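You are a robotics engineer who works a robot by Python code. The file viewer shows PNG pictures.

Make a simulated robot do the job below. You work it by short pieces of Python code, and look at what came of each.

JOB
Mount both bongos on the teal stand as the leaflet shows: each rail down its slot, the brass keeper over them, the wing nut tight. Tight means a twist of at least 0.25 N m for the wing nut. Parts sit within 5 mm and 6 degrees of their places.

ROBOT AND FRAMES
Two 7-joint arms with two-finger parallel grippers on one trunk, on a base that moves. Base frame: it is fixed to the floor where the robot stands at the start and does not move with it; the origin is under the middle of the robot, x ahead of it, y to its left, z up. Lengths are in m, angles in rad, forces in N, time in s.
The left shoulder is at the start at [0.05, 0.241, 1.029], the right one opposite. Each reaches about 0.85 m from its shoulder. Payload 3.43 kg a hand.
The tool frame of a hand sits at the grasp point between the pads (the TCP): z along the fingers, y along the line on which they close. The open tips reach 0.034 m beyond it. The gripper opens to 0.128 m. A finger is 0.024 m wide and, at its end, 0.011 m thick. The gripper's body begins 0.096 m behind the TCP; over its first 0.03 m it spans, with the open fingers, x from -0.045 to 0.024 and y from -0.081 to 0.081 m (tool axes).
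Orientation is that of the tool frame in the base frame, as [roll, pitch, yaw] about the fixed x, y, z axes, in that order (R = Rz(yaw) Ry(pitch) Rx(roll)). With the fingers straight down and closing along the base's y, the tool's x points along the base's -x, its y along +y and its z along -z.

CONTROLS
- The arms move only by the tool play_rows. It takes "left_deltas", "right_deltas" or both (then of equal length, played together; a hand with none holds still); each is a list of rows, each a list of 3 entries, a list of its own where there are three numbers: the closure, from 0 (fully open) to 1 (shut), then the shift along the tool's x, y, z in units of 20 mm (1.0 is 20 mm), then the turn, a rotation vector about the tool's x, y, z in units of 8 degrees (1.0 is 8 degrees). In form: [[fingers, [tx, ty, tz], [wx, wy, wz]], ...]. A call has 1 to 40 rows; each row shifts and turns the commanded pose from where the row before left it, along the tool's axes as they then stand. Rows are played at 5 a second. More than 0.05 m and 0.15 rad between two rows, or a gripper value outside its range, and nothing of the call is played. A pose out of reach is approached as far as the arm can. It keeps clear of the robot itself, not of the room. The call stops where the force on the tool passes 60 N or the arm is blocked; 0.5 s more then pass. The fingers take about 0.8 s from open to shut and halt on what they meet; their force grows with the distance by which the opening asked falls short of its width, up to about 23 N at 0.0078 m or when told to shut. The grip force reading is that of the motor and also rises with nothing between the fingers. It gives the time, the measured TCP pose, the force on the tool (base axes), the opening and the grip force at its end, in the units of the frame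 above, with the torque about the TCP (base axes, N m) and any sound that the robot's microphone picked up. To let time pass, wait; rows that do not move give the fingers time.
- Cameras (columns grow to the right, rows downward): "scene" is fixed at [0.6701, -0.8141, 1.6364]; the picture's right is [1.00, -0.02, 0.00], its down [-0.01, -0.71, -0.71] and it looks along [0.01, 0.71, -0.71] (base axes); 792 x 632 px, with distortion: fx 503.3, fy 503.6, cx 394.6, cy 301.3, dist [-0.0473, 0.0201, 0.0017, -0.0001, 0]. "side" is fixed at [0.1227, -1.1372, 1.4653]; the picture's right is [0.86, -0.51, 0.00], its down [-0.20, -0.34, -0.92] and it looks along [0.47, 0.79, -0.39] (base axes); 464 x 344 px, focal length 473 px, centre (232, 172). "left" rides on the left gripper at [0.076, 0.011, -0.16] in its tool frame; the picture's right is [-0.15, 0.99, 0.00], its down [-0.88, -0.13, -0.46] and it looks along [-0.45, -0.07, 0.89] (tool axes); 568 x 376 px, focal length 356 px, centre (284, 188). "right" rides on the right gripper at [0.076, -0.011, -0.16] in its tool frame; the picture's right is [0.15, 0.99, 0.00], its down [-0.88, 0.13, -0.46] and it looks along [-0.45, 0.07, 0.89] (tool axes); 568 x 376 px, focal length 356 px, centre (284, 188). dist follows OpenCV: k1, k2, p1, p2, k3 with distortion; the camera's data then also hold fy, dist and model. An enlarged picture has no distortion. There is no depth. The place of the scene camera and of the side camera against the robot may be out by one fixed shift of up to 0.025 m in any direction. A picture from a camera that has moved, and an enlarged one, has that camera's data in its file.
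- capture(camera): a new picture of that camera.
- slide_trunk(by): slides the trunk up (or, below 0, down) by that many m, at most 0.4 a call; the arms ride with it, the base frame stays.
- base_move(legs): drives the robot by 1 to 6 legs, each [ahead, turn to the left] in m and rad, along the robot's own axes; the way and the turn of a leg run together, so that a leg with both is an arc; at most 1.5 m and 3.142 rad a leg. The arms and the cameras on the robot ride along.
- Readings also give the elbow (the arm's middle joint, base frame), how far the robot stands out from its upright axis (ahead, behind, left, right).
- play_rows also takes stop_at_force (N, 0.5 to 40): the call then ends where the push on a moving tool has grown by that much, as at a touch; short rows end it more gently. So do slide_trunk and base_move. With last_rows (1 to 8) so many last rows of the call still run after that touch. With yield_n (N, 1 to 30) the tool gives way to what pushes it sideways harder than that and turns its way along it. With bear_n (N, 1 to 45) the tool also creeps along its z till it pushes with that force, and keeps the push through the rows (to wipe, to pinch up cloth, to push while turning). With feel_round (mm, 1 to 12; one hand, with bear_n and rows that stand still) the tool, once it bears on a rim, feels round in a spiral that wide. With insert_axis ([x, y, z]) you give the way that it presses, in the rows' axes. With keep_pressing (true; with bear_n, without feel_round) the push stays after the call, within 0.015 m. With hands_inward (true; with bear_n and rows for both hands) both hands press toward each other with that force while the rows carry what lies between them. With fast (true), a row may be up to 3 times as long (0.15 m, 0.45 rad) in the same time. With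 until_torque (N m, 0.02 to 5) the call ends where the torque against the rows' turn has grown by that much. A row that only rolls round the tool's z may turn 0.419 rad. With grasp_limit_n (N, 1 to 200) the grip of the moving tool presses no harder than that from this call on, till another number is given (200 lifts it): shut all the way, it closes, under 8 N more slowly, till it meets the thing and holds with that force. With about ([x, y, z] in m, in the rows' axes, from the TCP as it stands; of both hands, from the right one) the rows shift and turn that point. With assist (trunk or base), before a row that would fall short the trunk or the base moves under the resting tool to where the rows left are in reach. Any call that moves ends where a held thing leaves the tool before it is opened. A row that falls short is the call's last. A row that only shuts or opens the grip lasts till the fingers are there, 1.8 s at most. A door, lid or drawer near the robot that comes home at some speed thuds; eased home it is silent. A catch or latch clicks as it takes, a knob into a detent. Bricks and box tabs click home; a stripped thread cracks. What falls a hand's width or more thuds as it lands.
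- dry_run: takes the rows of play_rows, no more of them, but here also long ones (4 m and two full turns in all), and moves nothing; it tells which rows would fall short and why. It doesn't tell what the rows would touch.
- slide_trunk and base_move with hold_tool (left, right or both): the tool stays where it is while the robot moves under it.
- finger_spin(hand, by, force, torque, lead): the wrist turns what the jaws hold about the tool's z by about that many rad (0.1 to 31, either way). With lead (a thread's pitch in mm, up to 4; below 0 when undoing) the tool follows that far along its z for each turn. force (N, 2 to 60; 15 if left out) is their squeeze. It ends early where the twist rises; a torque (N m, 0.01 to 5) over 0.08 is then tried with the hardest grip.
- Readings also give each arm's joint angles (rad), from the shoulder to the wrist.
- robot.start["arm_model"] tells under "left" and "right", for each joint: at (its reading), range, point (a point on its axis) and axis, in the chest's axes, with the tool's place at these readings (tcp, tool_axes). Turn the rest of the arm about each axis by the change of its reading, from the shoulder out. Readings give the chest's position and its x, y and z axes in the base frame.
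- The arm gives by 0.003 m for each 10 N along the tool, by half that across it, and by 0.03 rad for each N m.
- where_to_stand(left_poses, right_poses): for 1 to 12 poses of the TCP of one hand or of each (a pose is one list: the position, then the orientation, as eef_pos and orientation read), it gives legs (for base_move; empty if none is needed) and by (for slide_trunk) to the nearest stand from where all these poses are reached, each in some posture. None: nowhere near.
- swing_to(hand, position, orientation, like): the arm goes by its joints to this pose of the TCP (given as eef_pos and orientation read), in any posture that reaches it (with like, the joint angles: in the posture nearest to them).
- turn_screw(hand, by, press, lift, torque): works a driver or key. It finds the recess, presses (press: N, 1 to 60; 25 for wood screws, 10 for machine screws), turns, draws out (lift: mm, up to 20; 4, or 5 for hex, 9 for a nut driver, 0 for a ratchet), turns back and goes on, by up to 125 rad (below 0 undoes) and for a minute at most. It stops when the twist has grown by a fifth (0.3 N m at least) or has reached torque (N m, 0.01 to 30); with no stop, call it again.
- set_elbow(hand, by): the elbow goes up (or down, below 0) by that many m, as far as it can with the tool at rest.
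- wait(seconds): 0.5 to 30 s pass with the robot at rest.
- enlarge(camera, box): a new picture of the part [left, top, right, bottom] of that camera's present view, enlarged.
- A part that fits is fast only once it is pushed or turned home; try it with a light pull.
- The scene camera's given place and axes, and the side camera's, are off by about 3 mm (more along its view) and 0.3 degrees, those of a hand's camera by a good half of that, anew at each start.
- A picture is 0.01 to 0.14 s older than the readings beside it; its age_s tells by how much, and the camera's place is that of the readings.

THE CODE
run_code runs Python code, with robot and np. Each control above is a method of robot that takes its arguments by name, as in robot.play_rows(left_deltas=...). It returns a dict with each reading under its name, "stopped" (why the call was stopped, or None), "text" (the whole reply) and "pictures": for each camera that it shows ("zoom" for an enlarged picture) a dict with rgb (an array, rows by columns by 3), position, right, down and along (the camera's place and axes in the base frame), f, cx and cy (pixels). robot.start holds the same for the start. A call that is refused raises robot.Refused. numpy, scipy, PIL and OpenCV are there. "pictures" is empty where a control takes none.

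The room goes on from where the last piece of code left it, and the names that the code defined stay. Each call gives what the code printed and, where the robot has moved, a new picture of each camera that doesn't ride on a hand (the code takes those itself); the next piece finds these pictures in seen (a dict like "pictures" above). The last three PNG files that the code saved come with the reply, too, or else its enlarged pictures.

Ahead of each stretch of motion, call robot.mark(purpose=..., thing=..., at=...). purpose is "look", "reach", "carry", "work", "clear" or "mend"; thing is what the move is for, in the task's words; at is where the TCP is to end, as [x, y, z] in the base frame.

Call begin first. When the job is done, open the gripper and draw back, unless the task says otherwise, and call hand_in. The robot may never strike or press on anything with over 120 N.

Request:
begin()

```text
The code runs in /workdir/runs/start0.
time: 0.0
left_eef_pos: [0.5152, 0.2423, 1.088]
left_orientation: [3.14, 0.001, -3.141]
left_force: [0.0, -0.1, 0.9]
left_wrist_torque: [0.0, -0.01, 0.0]
left_gripper_width: 0.128
left_grip_force: 0.0
left_joint angles: [2.19, 0.499, -1.681, 1.021, -1.19, 2.011, -2.564]
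left_elbow: [0.2801, 0.3687, 1.1907]
right_eef_pos: [0.4401, 0.0041, 1.0884]
right_orientation: [3.142, 0.001, -3.14]
right_force: [-0.2, -0.1, -1.0]
right_wrist_torque: [0.0, -0.01, -0.02]
right_gripper_width: 0.1281
right_grip_force: 0.0
right_joint angles: [2.103, 0.042, -1.361, 1.054, -1.183, 2.011, -1.984]
right_elbow: [0.314, -0.2363, 1.1915]
trunk travel left (down, up): [-0.2, 0.201]
robot x, y, heading: [-0.0027, -0.0016, -0.001]
stands out: [0.563, 0.28, 0.436, 0.303]
chest position: [-0.0012, 0.0002, 1.0292]
chest axes: [[1.0, 0.0, 0.0], [0.0, 1.0, 0.0], [0.0, 0.0, 1.0]]
at 0 s; pictures: scene, side
```

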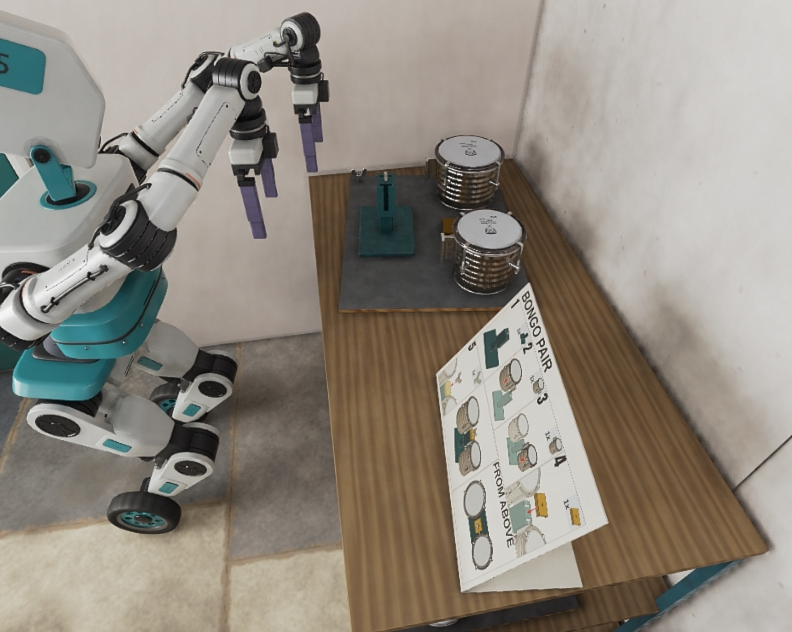

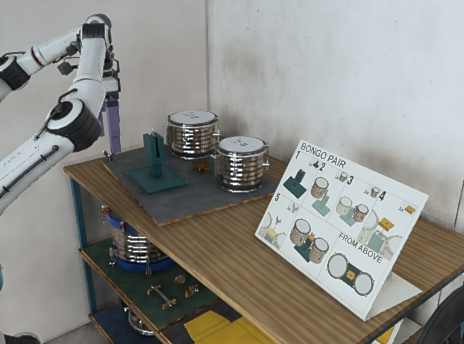

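```python
from PIL import Image
import os
print(os.getcwd())
def save(p,name):
    Image.fromarray(p['rgb']).save(name)
z=robot.enlarge(camera='side',box=[250,130,440,325])
save(z['pictures']['zoom'],'leaf_side.png'); print(z['pictures']['zoom']['rgb'].shape)
z=robot.enlarge(camera='scene',box=[420,275,620,600])
save(z['pictures']['zoom'],'leaf_scene.png')
z=robot.enlarge(camera='scene',box=[335,120,545,320])
save(z['pictures']['zoom'],'work_scene.png')
print({k:v for k,v in z['pictures']['zoom'].items() if k!='rgb'})
print(robot.start.keys())
print(robot.start['arm_model'])
```

```text
/workdir/runs/start0
(344, 464, 3)
{'position': array([ 0.6701, -0.8141,  1.6364]), 'right': array([ 0.9999, -0.0164,  0.    ]), 'down': array([-0.0116, -0.7084, -0.7057]), 'along': array([ 0.0116,  0.7056, -0.7085]), 'f': 1575.0, 'cx': 251.9, 'cy': 573.7, 'age_s': 0.112}
dict_keys(['stopped', 'text', 'time', 'left_eef_pos', 'left_orientation', 'left_force', 'left_wrist_torque', 'left_gripper_width', 'left_grip_force', 'left_joint angles', 'left_elbow', 'right_eef_pos', 'right_orientation', 'right_force', 'right_wrist_torque', 'right_gripper_width', 'right_grip_force', 'right_joint angles', 'right_elbow', 'trunk travel left (down, up)', 'robot x, y, heading', 'stands out', 'chest position', 'chest axes', 'pictures', 'arm_model'])
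{'left': {'at': [2.18969, 0.49899, -1.6811, 1.02014, -1.18944, 2.00992, -2.56441], 'range': [[-1.15192, 2.96706], [-0.40143, 2.56563], [-2.56563, 2.56563], [0.03491, 2.51327], [-2.86234, 2.86234], [-2.00713, 2.00713], [-3.00197, 3.00197]], 'point': [[0.05, 0.1767, 0.0], [0.05, 0.2411, 0.0], [0.1165, 0.2857, 0.0474], [0.2808, 0.372, 0.1616], [0.3611, 0.342, 0.2092], [0.5159, 0.2413, 0.2959], [0.5159, 0.2413, 0.2409]], 'axis': [[0.0, -1.0, 0.0], [-0.5801, 0.0, 0.8146], [-0.7153, -0.4785, -0.5093], [0.5336, 0.0966, -0.8402], [-0.7588, 0.4934, -0.4252], [0.5452, 0.8383, -0.0002], [0.0001, 0.0002, 1.0]], 'slides': [False, False, False, False, False, False, False], 'tcp': [0.5158, 0.2413, 0.0599], 'tool_axes': [[-1.0, -0.0006, 0.0001], [-0.0006, 1.0, -0.0002], [-0.0001, -0.0002, -1.0]]}, 'right': {'at': [2.10365, 0.04189, -1.36066, 1.05331, -1.18316, 2.00992, -1.98514], 'range': [[-1.15192, 2.96706], [-0.40143, 2.56563], [-2.56563, 2.56563], [0.03491, 2.51327], [-2.86234, 2.86234], [-2.00713, 2.00713], [-3.00197, 3.00197]], 'point': [[0.05, -0.1768, 0.0], [0.05, -0.2412, 0.0], [0.13, -0.245, 0.0472], [0.3154, -0.2346, 0.1614], [0.366, -0.1654, 0.209], [0.4403, 0.0036, 0.2958], [0.4403, 0.0036, 0.2408]], 'axis': [[0.0, -1.0, 0.0], [0.5081, 0.0, -0.8613], [0.8606, -0.0419, 0.5076], [-0.5044, -0.2084, 0.8379], [0.3642, 0.8285, 0.4253], [-0.9155, 0.4024, 0.0001], [0.0, 0.0002, -1.0]], 'slides': [False, False, False, False, False, False, False], 'tcp': [0.4403, 0.0036, 0.0598], 'tool_axes': [[-1.0, -0.0002, 0.0], [-0.0002, 1.0, 0.0002], [0.0, 0.0002, -1.0]]}}
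at 0 s; pictures: leaf_side.png, leaf_scene.png, work_scene.png
```

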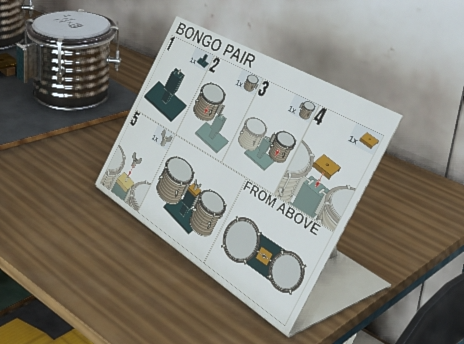

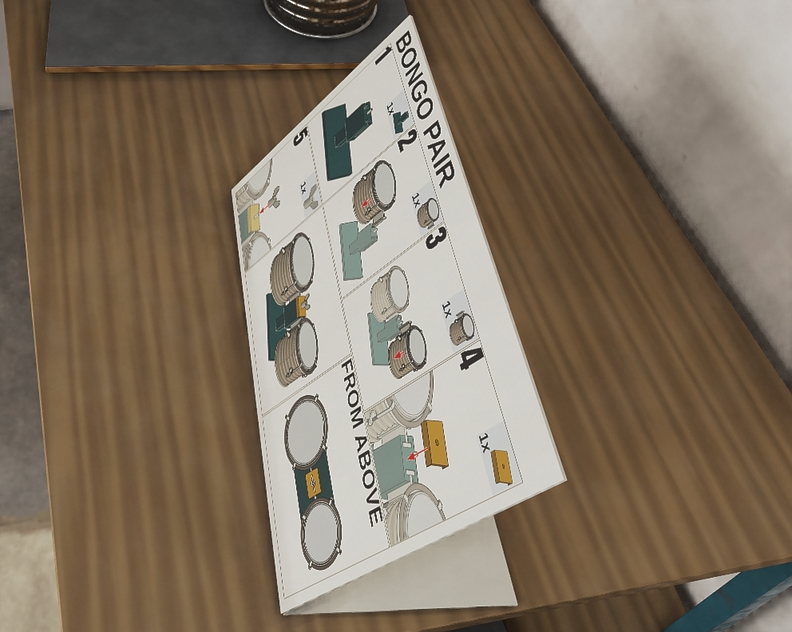

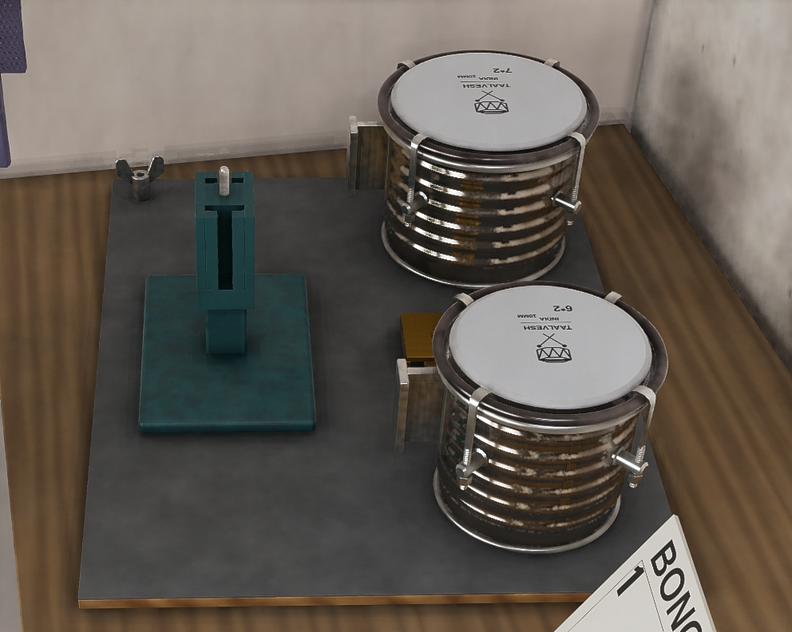

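```python
import cv2
def zoom(cam,box,name=None):
    p=robot.enlarge(camera=cam,box=box)['pictures']['zoom']
    if name: save(p,name)
    return p
def ray(p,u,v):
    if 'dist' in p and p.get('dist') is not None:
        K=np.array([[p['f'],0,p['cx']],[0,p.get('fy',p['f']),p['cy']],[0,0,1]])
        x,y=cv2.undistortPoints(np.array([[[u,v]]],float),K,np.array(p['dist'],float))[0,0]
    else:
        x=(u-p['cx'])/p['f']; y=(v-p['cy'])/p['f']
    d=np.array(p['along'])+x*np.array(p['right'])+y*np.array(p['down'])
    return np.array(p['position']),d/np.linalg.norm(d)
def proj(p,X):
    X=np.atleast_2d(X)-np.array(p['position'])
    z=X@np.array(p['along'])
    x=X@np.array(p['right'])/z; y=X@np.array(p['down'])/z
    if 'dist' in p and p.get('dist') is not None:
        k1,k2,p1,p2,k3=p['dist']; r2=x*x+y*y; s=1+k1*r2+k2*r2*r2+k3*r2**3
        x,y=x*s+2*p1*x*y+p2*(r2+2*x*x), y*s+p1*(r2+2*y*y)+2*p2*x*y
    return np.stack([p['cx']+p['f']*x,p['cy']+p.get('fy',p['f'])*y],1)
def atz(p,u,v,z):
    o,d=ray(p,u,v); return o+d*(z-o[2])/d[2]
def tri(*obs):
    A=np.zeros((3,3));b=np.zeros(3);R=[]
    for p,u,v in obs:
        o,d=ray(p,u,v);M=np.eye(3)-np.outer(d,d);A+=M;b+=M@o;R.append((o,M))
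    X=np.linalg.solve(A,b)
    return X,[round(float(np.linalg.norm(M@(X-o))),4) for o,M in R]
np.set_printoptions(precision=4,suppress=True)
# leaflet rectified out of tiles
S=robot.start['pictures']['scene']; D=robot.start['pictures']['side']
print({k:v for k,v in S.items() if k!='rgb'})
C=[tri((S,528,282),(D,302,140)),tri((S,607,523),(D,429,196)),tri((S,461,591),(D,364,320)),tri((S,435,373),(D,255,236))]
for c in C: print(c)
P0,P1,P2,P3=[c[0] for c in C]
W,H=1800,1250
uu,vv=np.meshgrid(np.linspace(0,1,W),np.linspace(0,1,H))
XX=((1-uu)*(1-vv))[...,None]*P0+(uu*(1-vv))[...,None]*P1+(uu*vv)[...,None]*P2+((1-uu)*vv)[...,None]*P3
out=np.zeros((H,W,3),np.uint8)
for box in ([425,275,557,380],[425,360,557,465],[480,360,612,465],[435,440,567,545],[490,440,622,545],[440,500,572,605]):
    p=zoom('scene',box)
    m=proj(p,XX.reshape(-1,3)).reshape(H,W,2).astype(np.float32)
    im=cv2.remap(p['rgb'],m[...,0],m[...,1],cv2.INTER_CUBIC)
    ok=(m[...,0]>2)&(m[...,0]<789)&(m[...,1]>2)&(m[...,1]<629)
    out[ok]=im[ok]
Image.fromarray(out).save('leaf_rect.png')
```

```text
{'position': array([ 0.6701, -0.8141,  1.6364]), 'right': array([ 0.9999, -0.0164,  0.    ]), 'down': array([-0.0116, -0.7084, -0.7057]), 'along': array([ 0.0116,  0.7056, -0.7085]), 'f': 503.3, 'cx': 394.6, 'cy': 301.3, 'fy': 503.6, 'dist': array([-0.0473,  0.0201,  0.0017, -0.0001,  0.    ]), 'model': 'radial', 'age_s': 0.112}
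(array([ 0.9161, -0.1735,  1.0352]), [0.002, 0.002])
(array([ 0.9254, -0.5873,  1.0336]), [0.0013, 0.0013])
(array([ 0.7759, -0.5897,  0.7773]), [0.0009, 0.0009])
(array([ 0.7672, -0.1737,  0.775 ]), [0.002, 0.002])
at 0 s; pictures: leaf_rect.png
```

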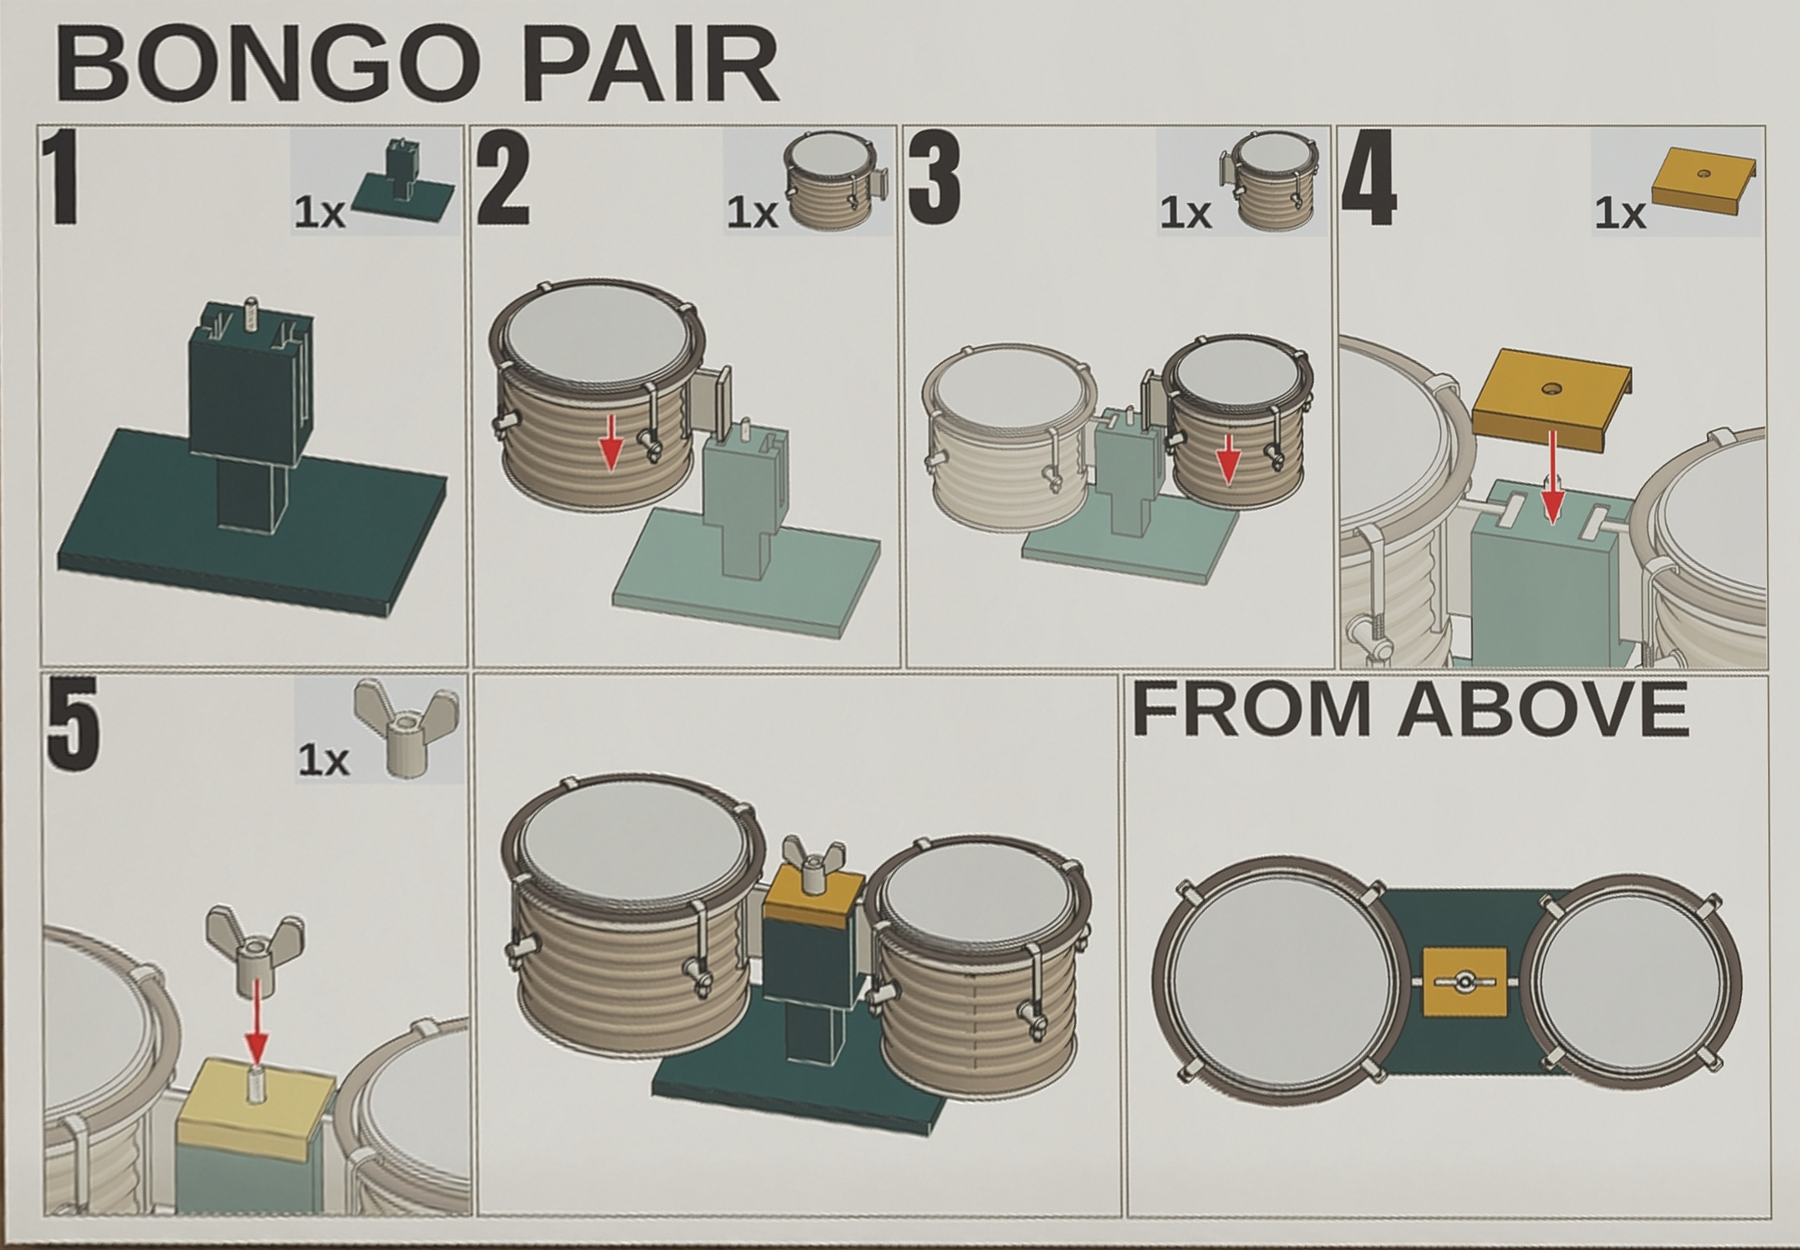

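```python
Z1=zoom('scene',[340,155,472,260],'z1.png')
Z2=zoom('side',[95,115,215,205],'z2.png')
L0=robot.capture(camera='left')['pictures']['left']; R0=robot.capture(camera='right')['pictures']['right']
Image.fromarray(np.vstack([L0['rgb'],R0['rgb']])).save('hands.png')
print({k:v for k,v in L0.items() if k!='rgb'})
print({k:v for k,v in R0.items() if k!='rgb'})
```

```text
{'position': array([0.4402, 0.253 , 1.2478]), 'right': array([ 0.1476,  0.989 , -0.0014]), 'down': array([ 0.8802, -0.1308,  0.4562]), 'along': array([ 0.451 , -0.0685, -0.8899]), 'f': 355.7, 'cx': 284.0, 'cy': 188.0, 'age_s': 0.131}
{'position': array([ 0.3664, -0.007 ,  1.2484]), 'right': array([-0.1478,  0.989 , -0.    ]), 'down': array([0.8799, 0.1315, 0.4566]), 'along': array([ 0.4516,  0.0675, -0.8897]), 'f': 355.7, 'cx': 284.0, 'cy': 188.0, 'age_s': 0.129}
at 0 s; pictures: z1.png, z2.png, hands.png
```

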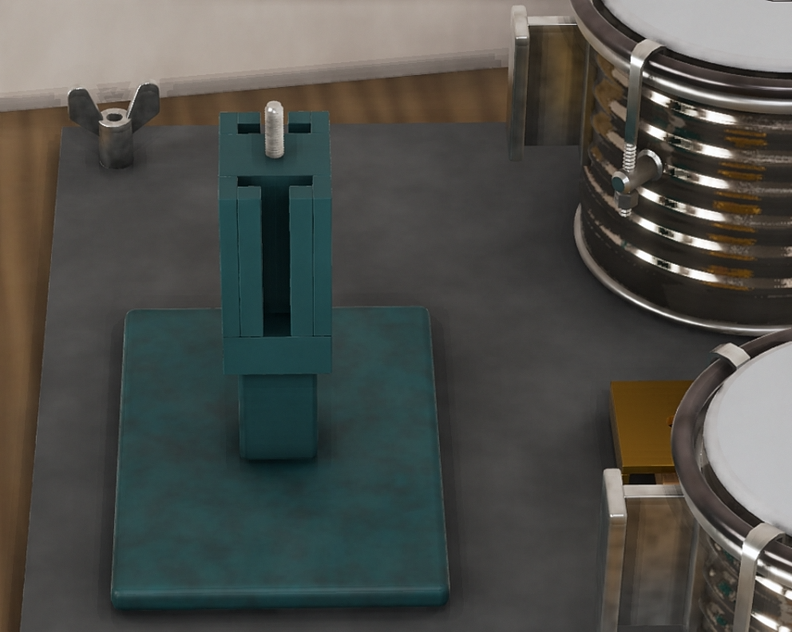

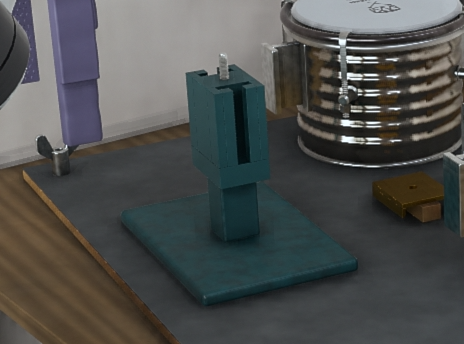

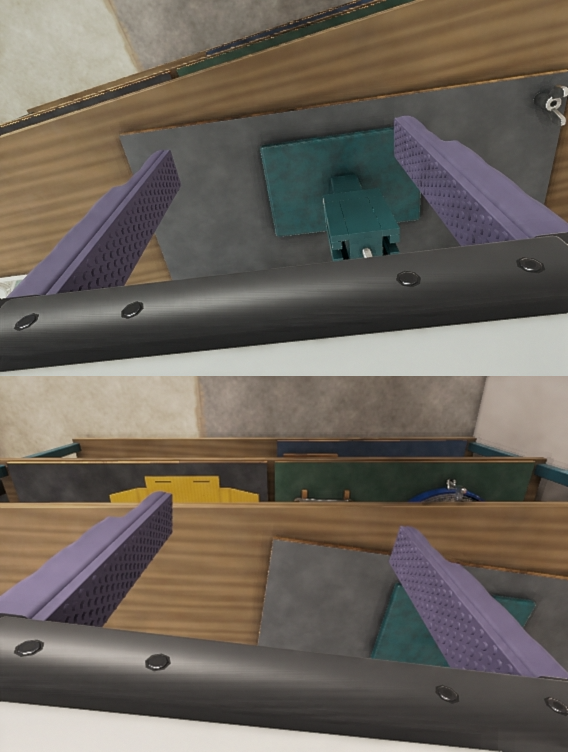

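```python
LZ1=zoom('left',[300,180,430,266],'lz1.png')
LZ2=zoom('left',[474,65,568,127],'lz2.png')
Z3=zoom('scene',[364,162,408,197],'z3.png')
```

```text
at 0 s; pictures: lz1.png, lz2.png, z3.png
```

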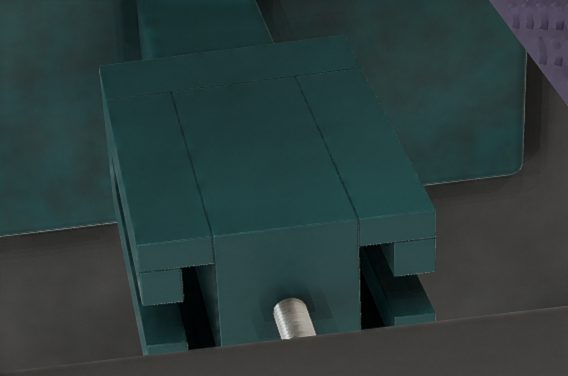

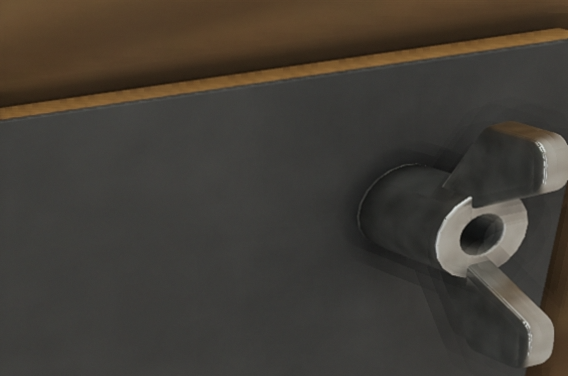

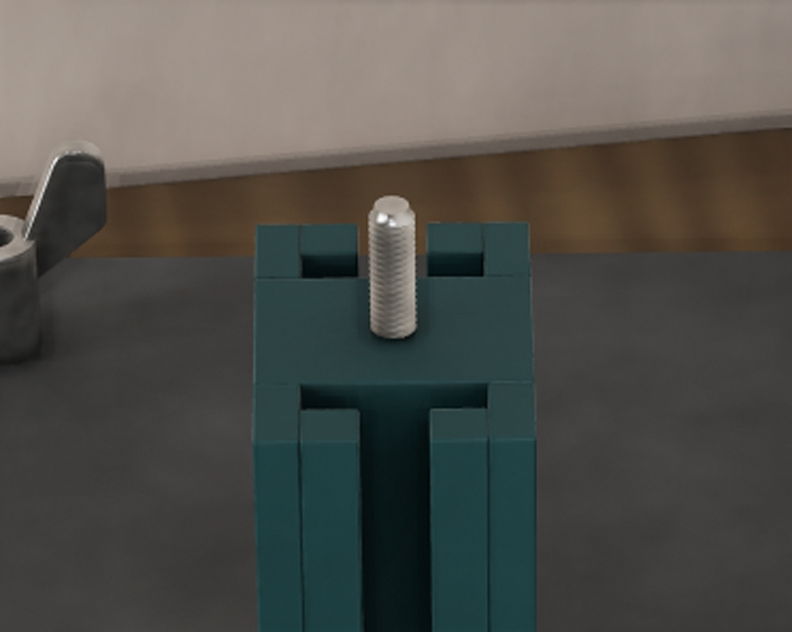

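```python
Z4=zoom('scene',[415,125,525,213],'z4.png')
Z5=zoom('scene',[425,200,545,296],'z5.png')
Z6=zoom('side',[160,100,280,200],'z6.png')
```

```text
at 0 s; pictures: z4.png, z5.png, z6.png
```

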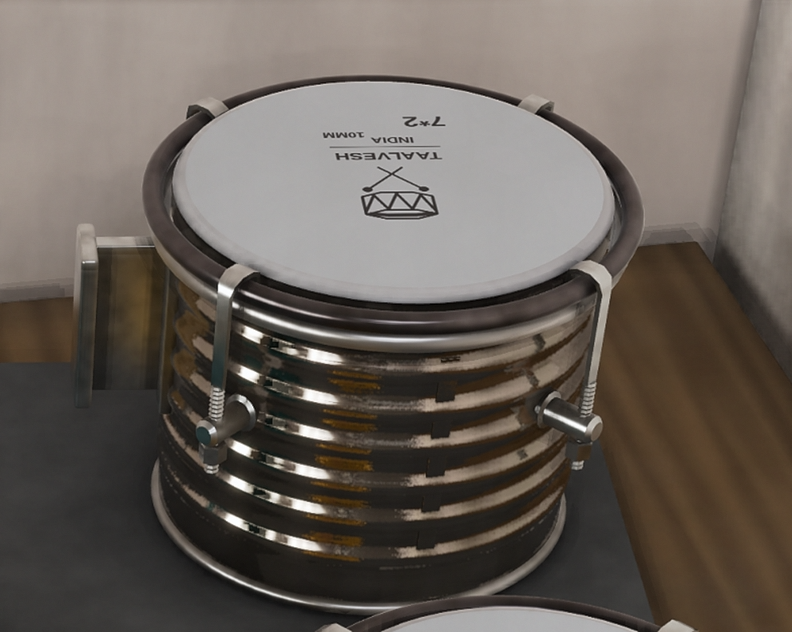

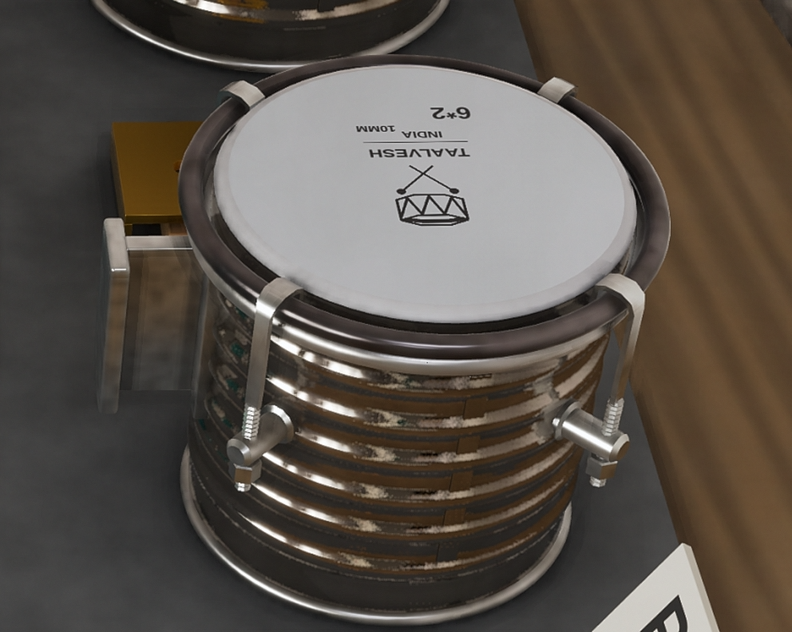

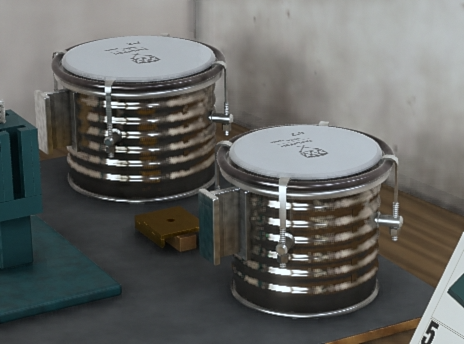

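```python
print('stud top',tri((Z3,392,203),(Z2,222.5,55)))
print('stud base',tri((Z3,393,330),(Z2,225,77)), tri((Z3,393,330),(LZ1,289,309)))
print('blk x-y-',tri((Z3,254,443),(Z2,215,94)),tri((Z3,254,443),(LZ1,137,246)),tri((Z2,215,94),(LZ1,137,246)))
print('blk x-y+',tri((Z3,257,225),(Z2,186,73)),tri((Z3,257,225),(LZ1,436,210)),tri((Z2,186,73),(LZ1,436,210)))
print('blk x+y-',tri((Z3,536,439),(Z2,264,85)))
print('nut',tri((Z1,116,117),(Z2,59,150)),tri((Z1,116,117),(LZ2,481,233)),tri((Z2,59,150),(LZ2,481,233)))
print('mat',tri((L0,120,134),(R0,272,163)),tri((S,338,309),(D,158,221)))
print('plate',tri((L0,261,148),(R0,397,206)),tri((Z1,112,590),(Z2,205,295)))
LZ3=zoom('left',[100,100,300,232],'lz3.png')
RZ3=zoom('right',[250,140,450,272],'rz3.png')
Z7=zoom('scene',[215,115,347,250],'z7.png')
```

```text
stud top (array([0.6664, 0.3058, 0.9725]), [0.0005, 0.0005])
stud base (array([0.6657, 0.2996, 0.9531]), [0.0006, 0.0006]) (array([0.6683, 0.301 , 0.9543]), [0.0033, 0.0033])
blk x-y- (array([0.6427, 0.2664, 0.9517]), [0.0001, 0.0001]) (array([0.6455, 0.2677, 0.9537]), [0.0037, 0.0037]) (array([0.6465, 0.2694, 0.9525]), [0.0033, 0.0033])
blk x-y+ (array([0.6427, 0.3363, 0.9507]), [0.0001, 0.0001]) (array([0.6452, 0.3345, 0.9548]), [0.0035, 0.0035]) (array([0.6462, 0.3368, 0.9524]), [0.0037, 0.0037])
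blk x+y- (array([0.6895, 0.2691, 0.9507]), [0.0005, 0.0005])
nut (array([0.5835, 0.5623, 0.8141]), [0.0, 0.0]) (array([0.5871, 0.5533, 0.8223]), [0.0039, 0.0039]) (array([0.5882, 0.5615, 0.8151]), [0.0049, 0.0049])
mat (array([0.5639, 0.0062, 0.7812]), [0.0024, 0.0024]) (array([0.5508, 0.0005, 0.7982]), [0.0024, 0.0024])
plate (array([0.6038, 0.1966, 0.7937]), [0.0016, 0.0016]) (array([0.5937, 0.1939, 0.8023]), [0.0006, 0.0006])
at 0 s; pictures: lz3.png, rz3.png, z7.png
```

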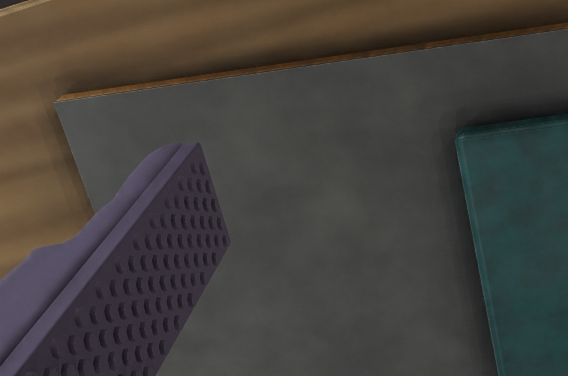

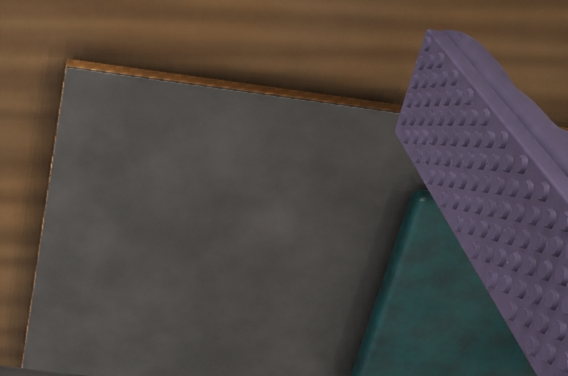

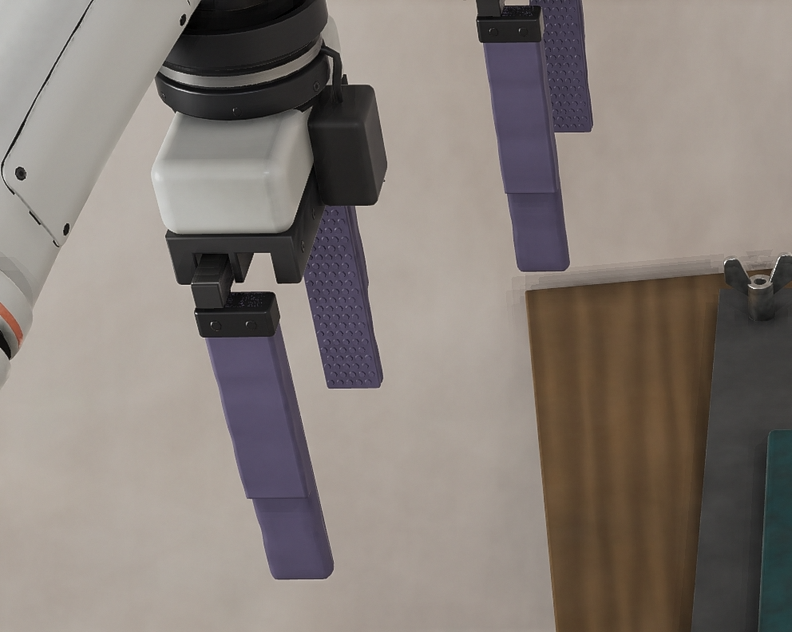

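```python
from scipy.spatial.transform import Rotation as Rot
st=robot.start
def pose(r,h): return np.array(r[h+'_eef_pos']),Rot.from_euler('xyz',r[h+'_orientation']).as_matrix()
from PIL import ImageDraw
def overlay(p,pts,name,lines=None,scale=1,col=(255,0,0)):
    im=Image.fromarray(p['rgb']).convert('RGB')
    if scale!=1: im=im.resize((im.width*scale,im.height*scale),Image.BICUBIC)
    d=ImageDraw.Draw(im)
    if pts is not None and len(pts):
        for u,v in (proj(p,np.array(pts))+0.0)*scale:
            d.ellipse([u-1.5,v-1.5,u+1.5,v+1.5],fill=col)
    for L in (lines or []):
        q=proj(p,np.array(L))*scale
        d.line([tuple(a) for a in q],fill=(0,255,0),width=1)
    if name: im.save(name)
    return im
tips=[]
for h in('left','right'):
    p,R=pose(st,h)
    for sy in(-1,1):
        for sx in(-1,1):
            for y in(0.064,0.075):
                tips.append(p+R@np.array([sx*0.012,sy*y,0.034]))
Z8=zoom('side',[70,85,150,165])
overlay(Z7,tips,'a.png'); overlay(Z8,tips,'b.png',scale=2)
a=overlay(L0,tips[:8],None,scale=2);b=overlay(R0,tips[8:],None,scale=2)
Image.fromarray(np.vstack([np.array(a),np.array(b)])).save('c.png')
```

```text
at 0 s; pictures: a.png, b.png, c.png
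```

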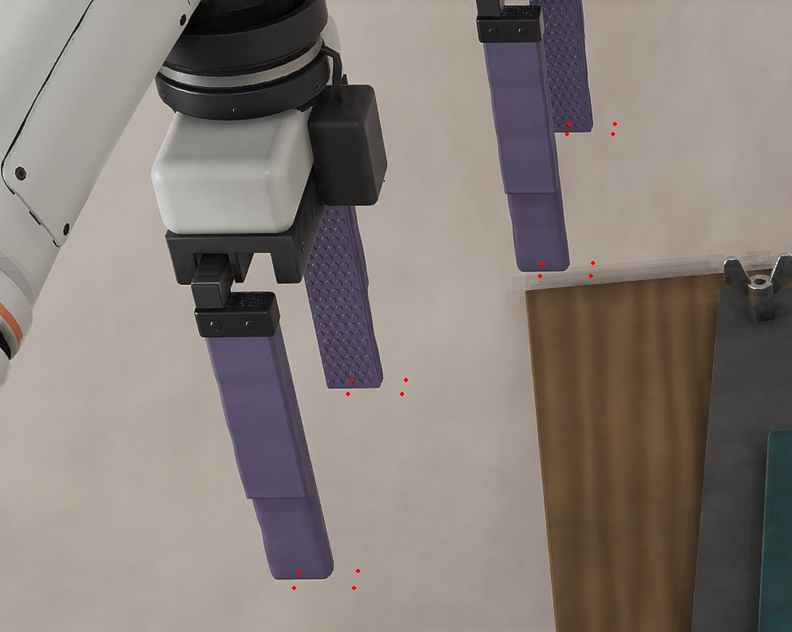

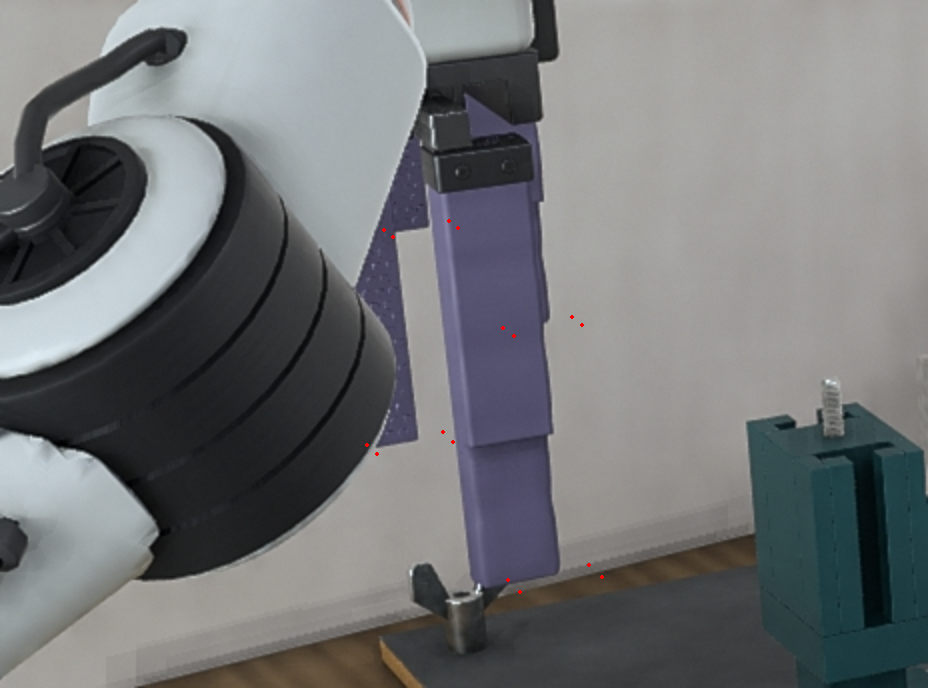

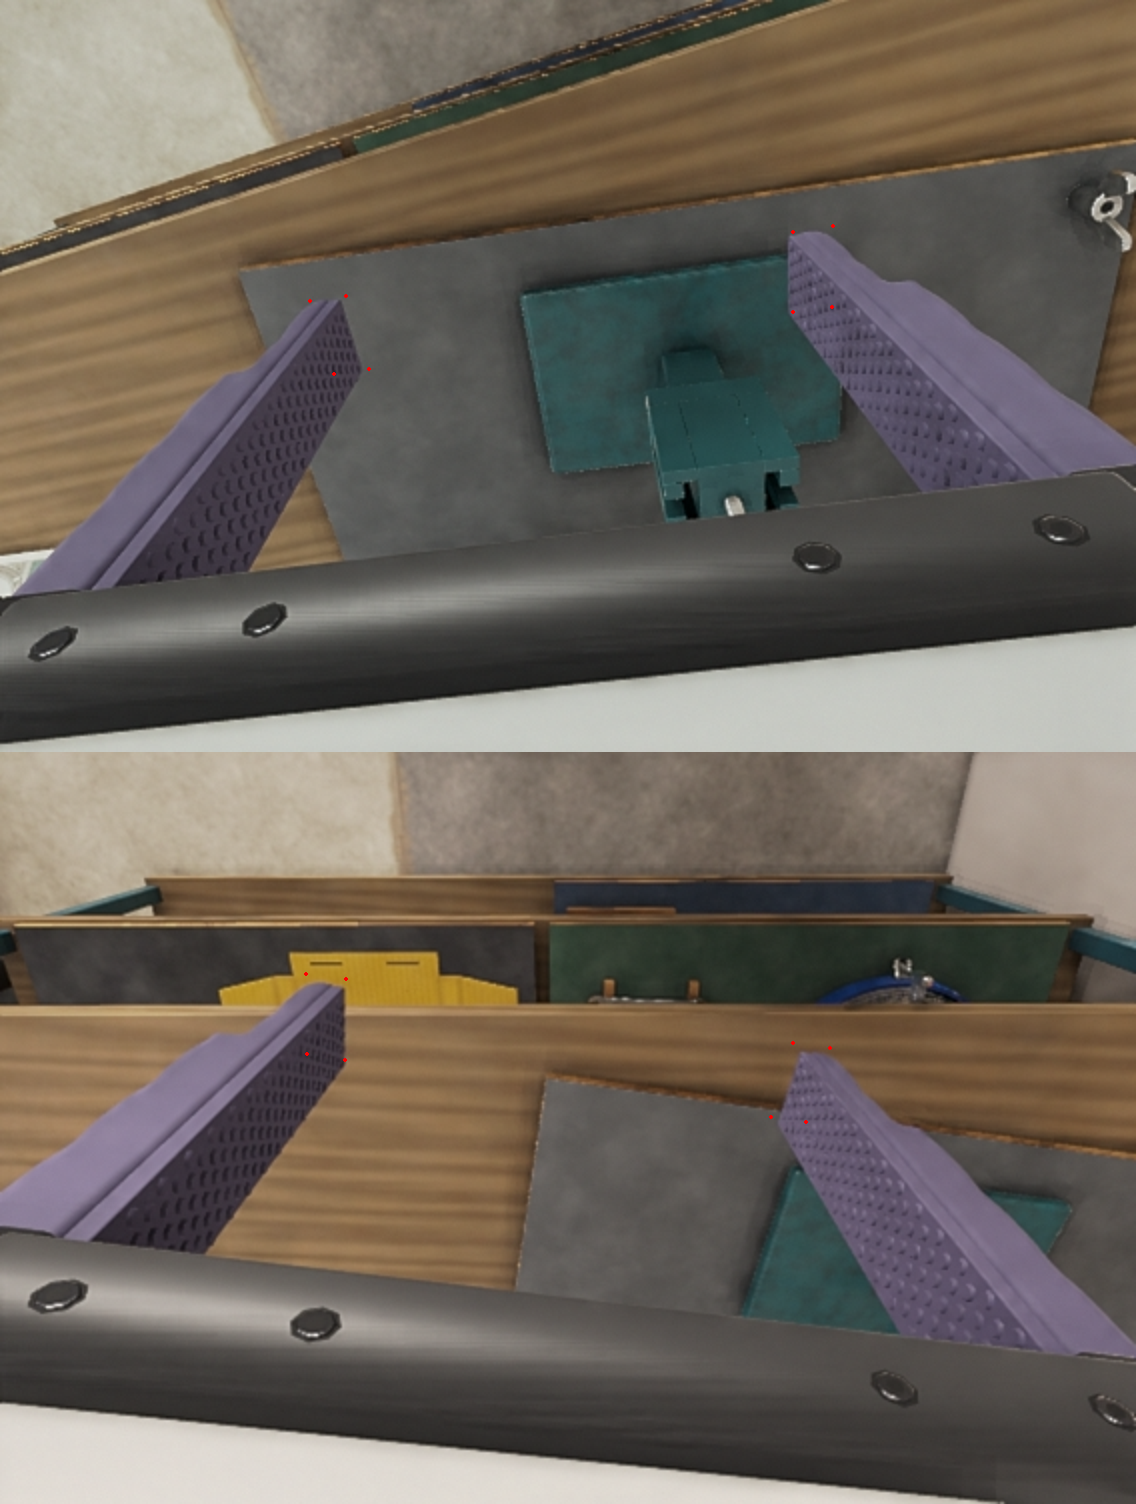

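```python
LZ4=zoom('left',[365,100,460,163]); RZ4=zoom('right',[120,100,215,163])
Image.fromarray(np.vstack([LZ4['rgb'],RZ4['rgb']])).save('a.png')
Z9=zoom('scene',[325,235,425,315],'b.png')
Z10=zoom('side',[135,170,215,230]); overlay(Z10,None,'c.png',scale=2)
```

```text
at 0 s; pictures: a.png, b.png, c.png
```

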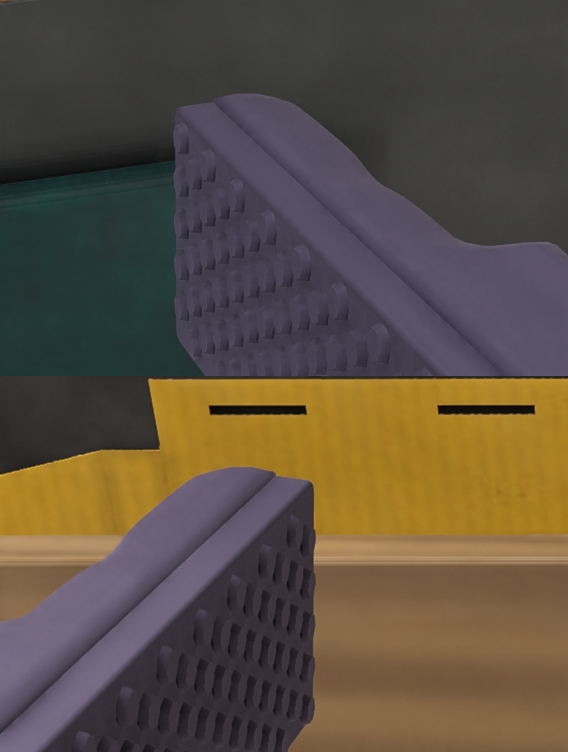

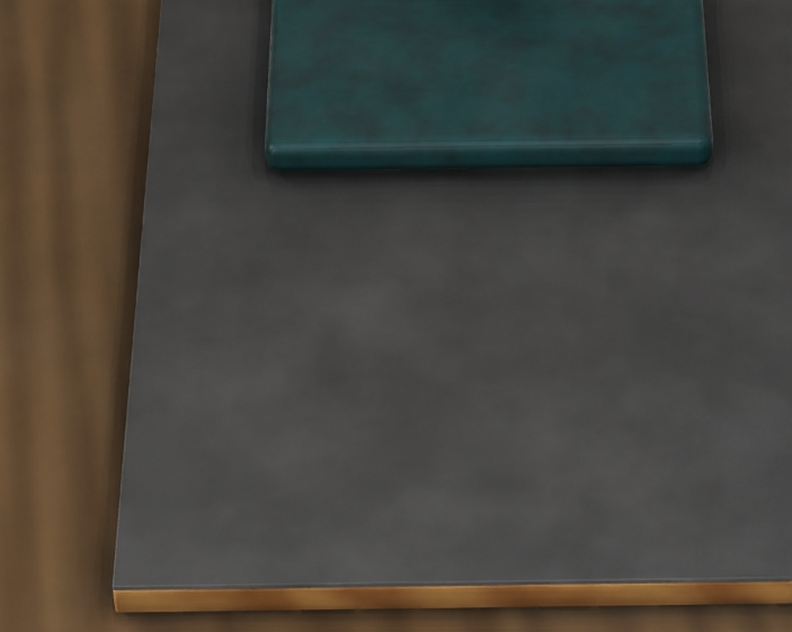

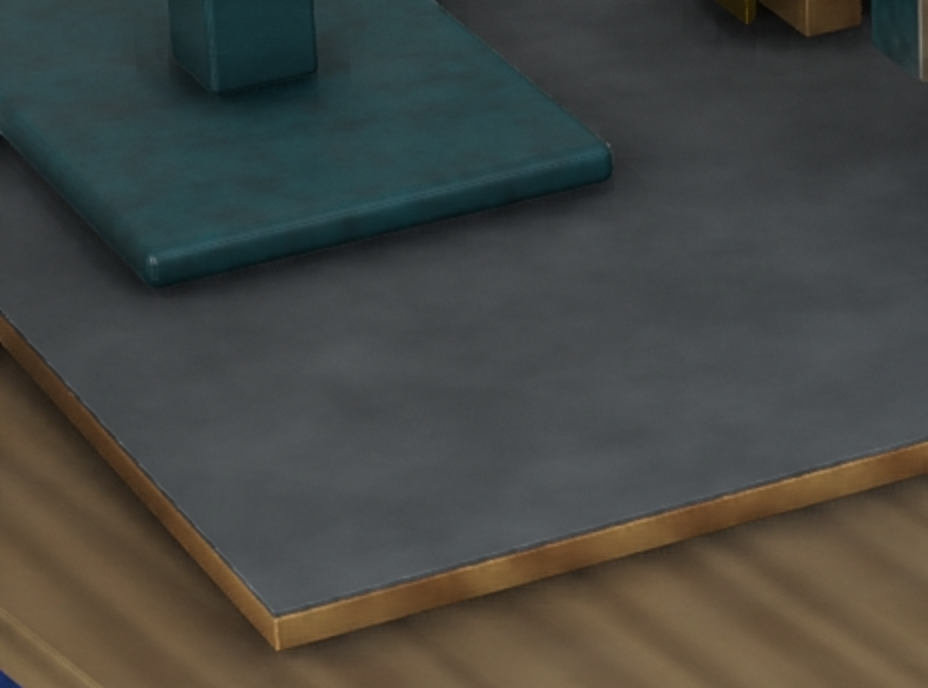

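```python
from scipy.optimize import least_squares
def tag(p,c): p['cam']=c; return p
for p in (S,Z1,Z3,Z4,Z5,Z7,Z9): tag(p,'scene')
for p in (D,Z2,Z6,Z8,Z10): tag(p,'side')
for p in (L0,LZ1,LZ2,LZ3,LZ4): tag(p,'left')
for p in (R0,RZ3,RZ4): tag(p,'right')
_z=zoom
def zoom(cam,box,name=None): return tag(_z(cam,box,name),cam)
def cap(cam): return tag(robot.capture(camera=cam)['pictures'][cam],cam)
CAMS=['scene','side','left','right']
CAL=np.zeros(27)
def cor(p,cal=None):
    cal=CAL if cal is None else cal
    i=CAMS.index(p['cam']); d=cal[3+6*i:9+6*i]
    M=np.stack([p['right'],p['down'],p['along']],1)
    U,_,Vt=np.linalg.svd(M); M=U@Vt
    q=dict(p); q['position']=np.array(p['position'])+M@d[:3]+(cal[:3] if i<2 else 0)
    M2=M@Rot.from_rotvec(d[3:]).as_matrix()
    q['right'],q['down'],q['along']=M2.T
    return q
PTS={ # name: list of (pic,u,v,sigma px)
 'studtop':[(Z3,392,203,2),(Z2,222.5,55,1)],
 'studbase':[(Z3,393,328,4),(Z2,225,77,1.5),(LZ1,289,310,4)],
 'b--':[(Z3,254,443,1.5),(Z2,215,94,1),(LZ1,137,246,1)],
 'b-+':[(Z3,257,225,1.5),(Z2,186,73,1),(LZ1,436,210,1)],
 'b+-':[(Z3,536,439,1.5),(Z2,264,85,1)],
 'blow--':[(Z1,224,374,1.5),(Z2,222,189,1),(LZ1,99,67,1)],
 'nut':[(Z1,116,117,1),(Z2,59,150,1),(LZ2,481,233,1.5)],
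 'mat--':[(Z9,113,588,1),(Z10,137.5,307.5,1),(LZ3,55,101,1),(RZ3,65,68,1)],
 'plate--':[(Z9,270,148,2),(Z10,76,130,1.5),(LZ3,460,135,2),(RZ3,422,199,2)],
}
pl,Rl=pose(st,'left'); pr,Rr=pose(st,'right')
# (tcp pos, R, sx, sy, halfopen, pic,u,v,sigma)
TIPS=[(pr,Rr,1,1,.064,Z7,328,388,1.5),(pr,Rr,-1,1,.064,Z7,380,387,1.5),(pl,Rl,-1,1,.064,Z7,591,131,1.5),
 (pr,Rr,-1,1,.064,Z8,208.5,220,1.5),(pl,Rl,-1,1,.064,Z8,214,113.5,1.5),
 (pl,Rl,1,-1,.064,LZ3,199,143,1.5),(pl,Rl,-1,-1,.064,LZ3,231,243,1.5),(pl,Rl,1,1,.064,LZ4,176,108,3),(pl,Rl,-1,1,.064,LZ4,177,340,4),
 (pr,Rr,1,1,.064,RZ3,429,31,1.5),(pr,Rr,-1,1,.064,RZ3,396,132,1.5),(pr,Rr,1,-1,.064,RZ4,313,107,3),(pr,Rr,-1,-1,.064,RZ4,313,340,4)]
def BA(verbose=True):
    global CAL,X3,FG
    names=list(PTS)
    x0=np.concatenate([CAL,np.zeros(3)]+[tri(*[(cor(p),u,v) for p,u,v,s in PTS[n]])[0] for n in names])
    sig=np.array([.012]*3+[.002,.002,.004,.004,.004,.004]*2+[.0012,.0012,.002,.003,.003,.003]*2)
    def f(x):
        cal=x[:27]; g=x[27:30]; r=[cal/sig,g/0.001]
        cache={}
        def C(p):
            if id(p) not in cache: cache[id(p)]=cor(p,cal)
            return cache[id(p)]
        for i,n in enumerate(names):
            for p,u,v,s in PTS[n]:
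                r.append((proj(C(p),x[30+3*i:33+3*i])[0]-[u,v])/s)
        for t,R,sx,sy,ho,p,u,v,s in TIPS:
            X=t+R@np.array([sx*(.012+g[0]),sy*(ho+g[1]),.034+g[2]])
            r.append((proj(C(p),X)[0]-[u,v])/s)
        return np.concatenate(r)
    s=least_squares(f,x0,x_scale=0.001,loss='soft_l1',f_scale=2)
    CAL=s.x[:27]; FG=s.x[27:30]; X3={n:s.x[30+3*i:33+3*i] for i,n in enumerate(names)}
    cov=np.linalg.inv(s.jac.T@s.jac); sd=np.sqrt(np.diag(cov))
    if verbose:
        print('shift',CAL[:3]); print(CAL[3:].reshape(4,6)); print('finger',FG)
        for i,n in enumerate(names): print(n,X3[n],'+-',sd[30+3*i:33+3*i])
        print('res',np.round(s.fun[30:],1))
BA()
```

```text
shift [ 0.0097 -0.0131  0.0049]
[[ 0.0006 -0.0009  0.0001  0.0001  0.0016  0.0017]
 [ 0.0002  0.0008 -0.0031 -0.0021 -0.0015  0.0009]
 [ 0.0014 -0.0008 -0.0019 -0.0019  0.0006 -0.0011]
 [-0.0013 -0.0017  0.0015  0.003   0.001  -0.0002]]
finger [-0.0003  0.0008 -0.0006]
studtop [0.6791 0.3099 0.9687] +- [0.0008 0.0027 0.0019]
studbase [0.6789 0.3058 0.9473] +- [0.0009 0.0011 0.0015]
b-- [0.6553 0.2713 0.9464] +- [0.0007 0.0005 0.0012]
b-+ [0.6553 0.341  0.9464] +- [0.0008 0.0007 0.0013]
b+- [0.7029 0.2723 0.946 ] +- [0.0008 0.0024 0.0019]
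blow-- [0.6555 0.2709 0.8575] +- [0.0008 0.0007 0.0015]
nut [0.5955 0.5692 0.808 ] +- [0.001  0.0026 0.0024]
mat-- [0.564  0.0062 0.7812] +- [0.0006 0.0007 0.0015]
plate-- [0.6058 0.199  0.7921] +- [0.0008 0.0009 0.0017]
res [ 0.2  0.4 -0.8 -0.9 -0.  -0.3 -0.1  0.8 -0.1  0.3  0.4 -0.3 -0.6  0.5
 -0.2 -0.2  0.2 -0.1 -0.2 -0.4 -0.1 -0.2 -0.1 -0.2  0.5  0.6  0.3  0.1
 -0.3 -0.2 -0.  -0.1 -0.6  0.6  0.8 -0.5  0.2  0.1 -0.3 -0.2  0.5  0.6
 -0.4  0.9  0.8 -0.3 -0.1 -0.2 -0.4  0.4  0.2  0.3 -0.5  0.3 -0.   0.1
 -0.1  0.4 -0.3  0.1  0.4 -0.6  0.1 -0.5  0.2 -0.3 -0.1 -0.1  0.2  0.3
  0.3 -0.4 -0.5 -0.6 -0.   0.2  0.1  0.  -0.3  0.2]
at 0 s; pictures: none, as the robot has not moved
```

```python
ZA=zoom('scene',[415,150,460,186]); ZB=zoom('scene',[425,215,485,265])
Image.fromarray(np.vstack([ZA['rgb'],ZB['rgb']])).save('a.png')
ZC=zoom('side',[155,112,215,157]); ZD=zoom('side',[190,140,250,185])
Image.fromarray(np.vstack([np.array(overlay(ZC,None,None,scale=2)),np.array(overlay(ZD,None,None,scale=2))])).save('b.png')
c3=cor(Z3)
for n,(u,v) in dict(nl=(302,384),nr=(488,382),nl2=(301,409),nr2=(488,407),no1=(359,409),no2=(430,409),fl=(301,277),fr=(484,275),fl2=(301,254),fr2=(484,253),fo1=(358,254),fo2=(427,253),c1=(254,443),c2=(536,439),c3=(257,225),c4=(529,222)).items():
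    print(n,atz(c3,u,v,0.9463))
```

```text
nl [0.6633 0.2896 0.9463]
nr [0.695  0.2896 0.9463]
nl2 [0.6631 0.2817 0.9463]
nr2 [0.6949 0.2818 0.9463]
no1 [0.673  0.2816 0.9463]
no2 [0.6851 0.2813 0.9463]
fl [0.663  0.3238 0.9463]
fr [0.6949 0.3239 0.9463]
fl2 [0.663  0.3314 0.9463]
fr2 [0.695  0.3311 0.9463]
fo1 [0.673  0.3312 0.9463]
fo2 [0.685  0.3313 0.9463]
c1 [0.6552 0.2714 0.9463]
c2 [0.7029 0.2717 0.9463]
c3 [0.6553 0.3411 0.9463]
c4 [0.703  0.3412 0.9463]
at 0 s; pictures: a.png, b.png
```

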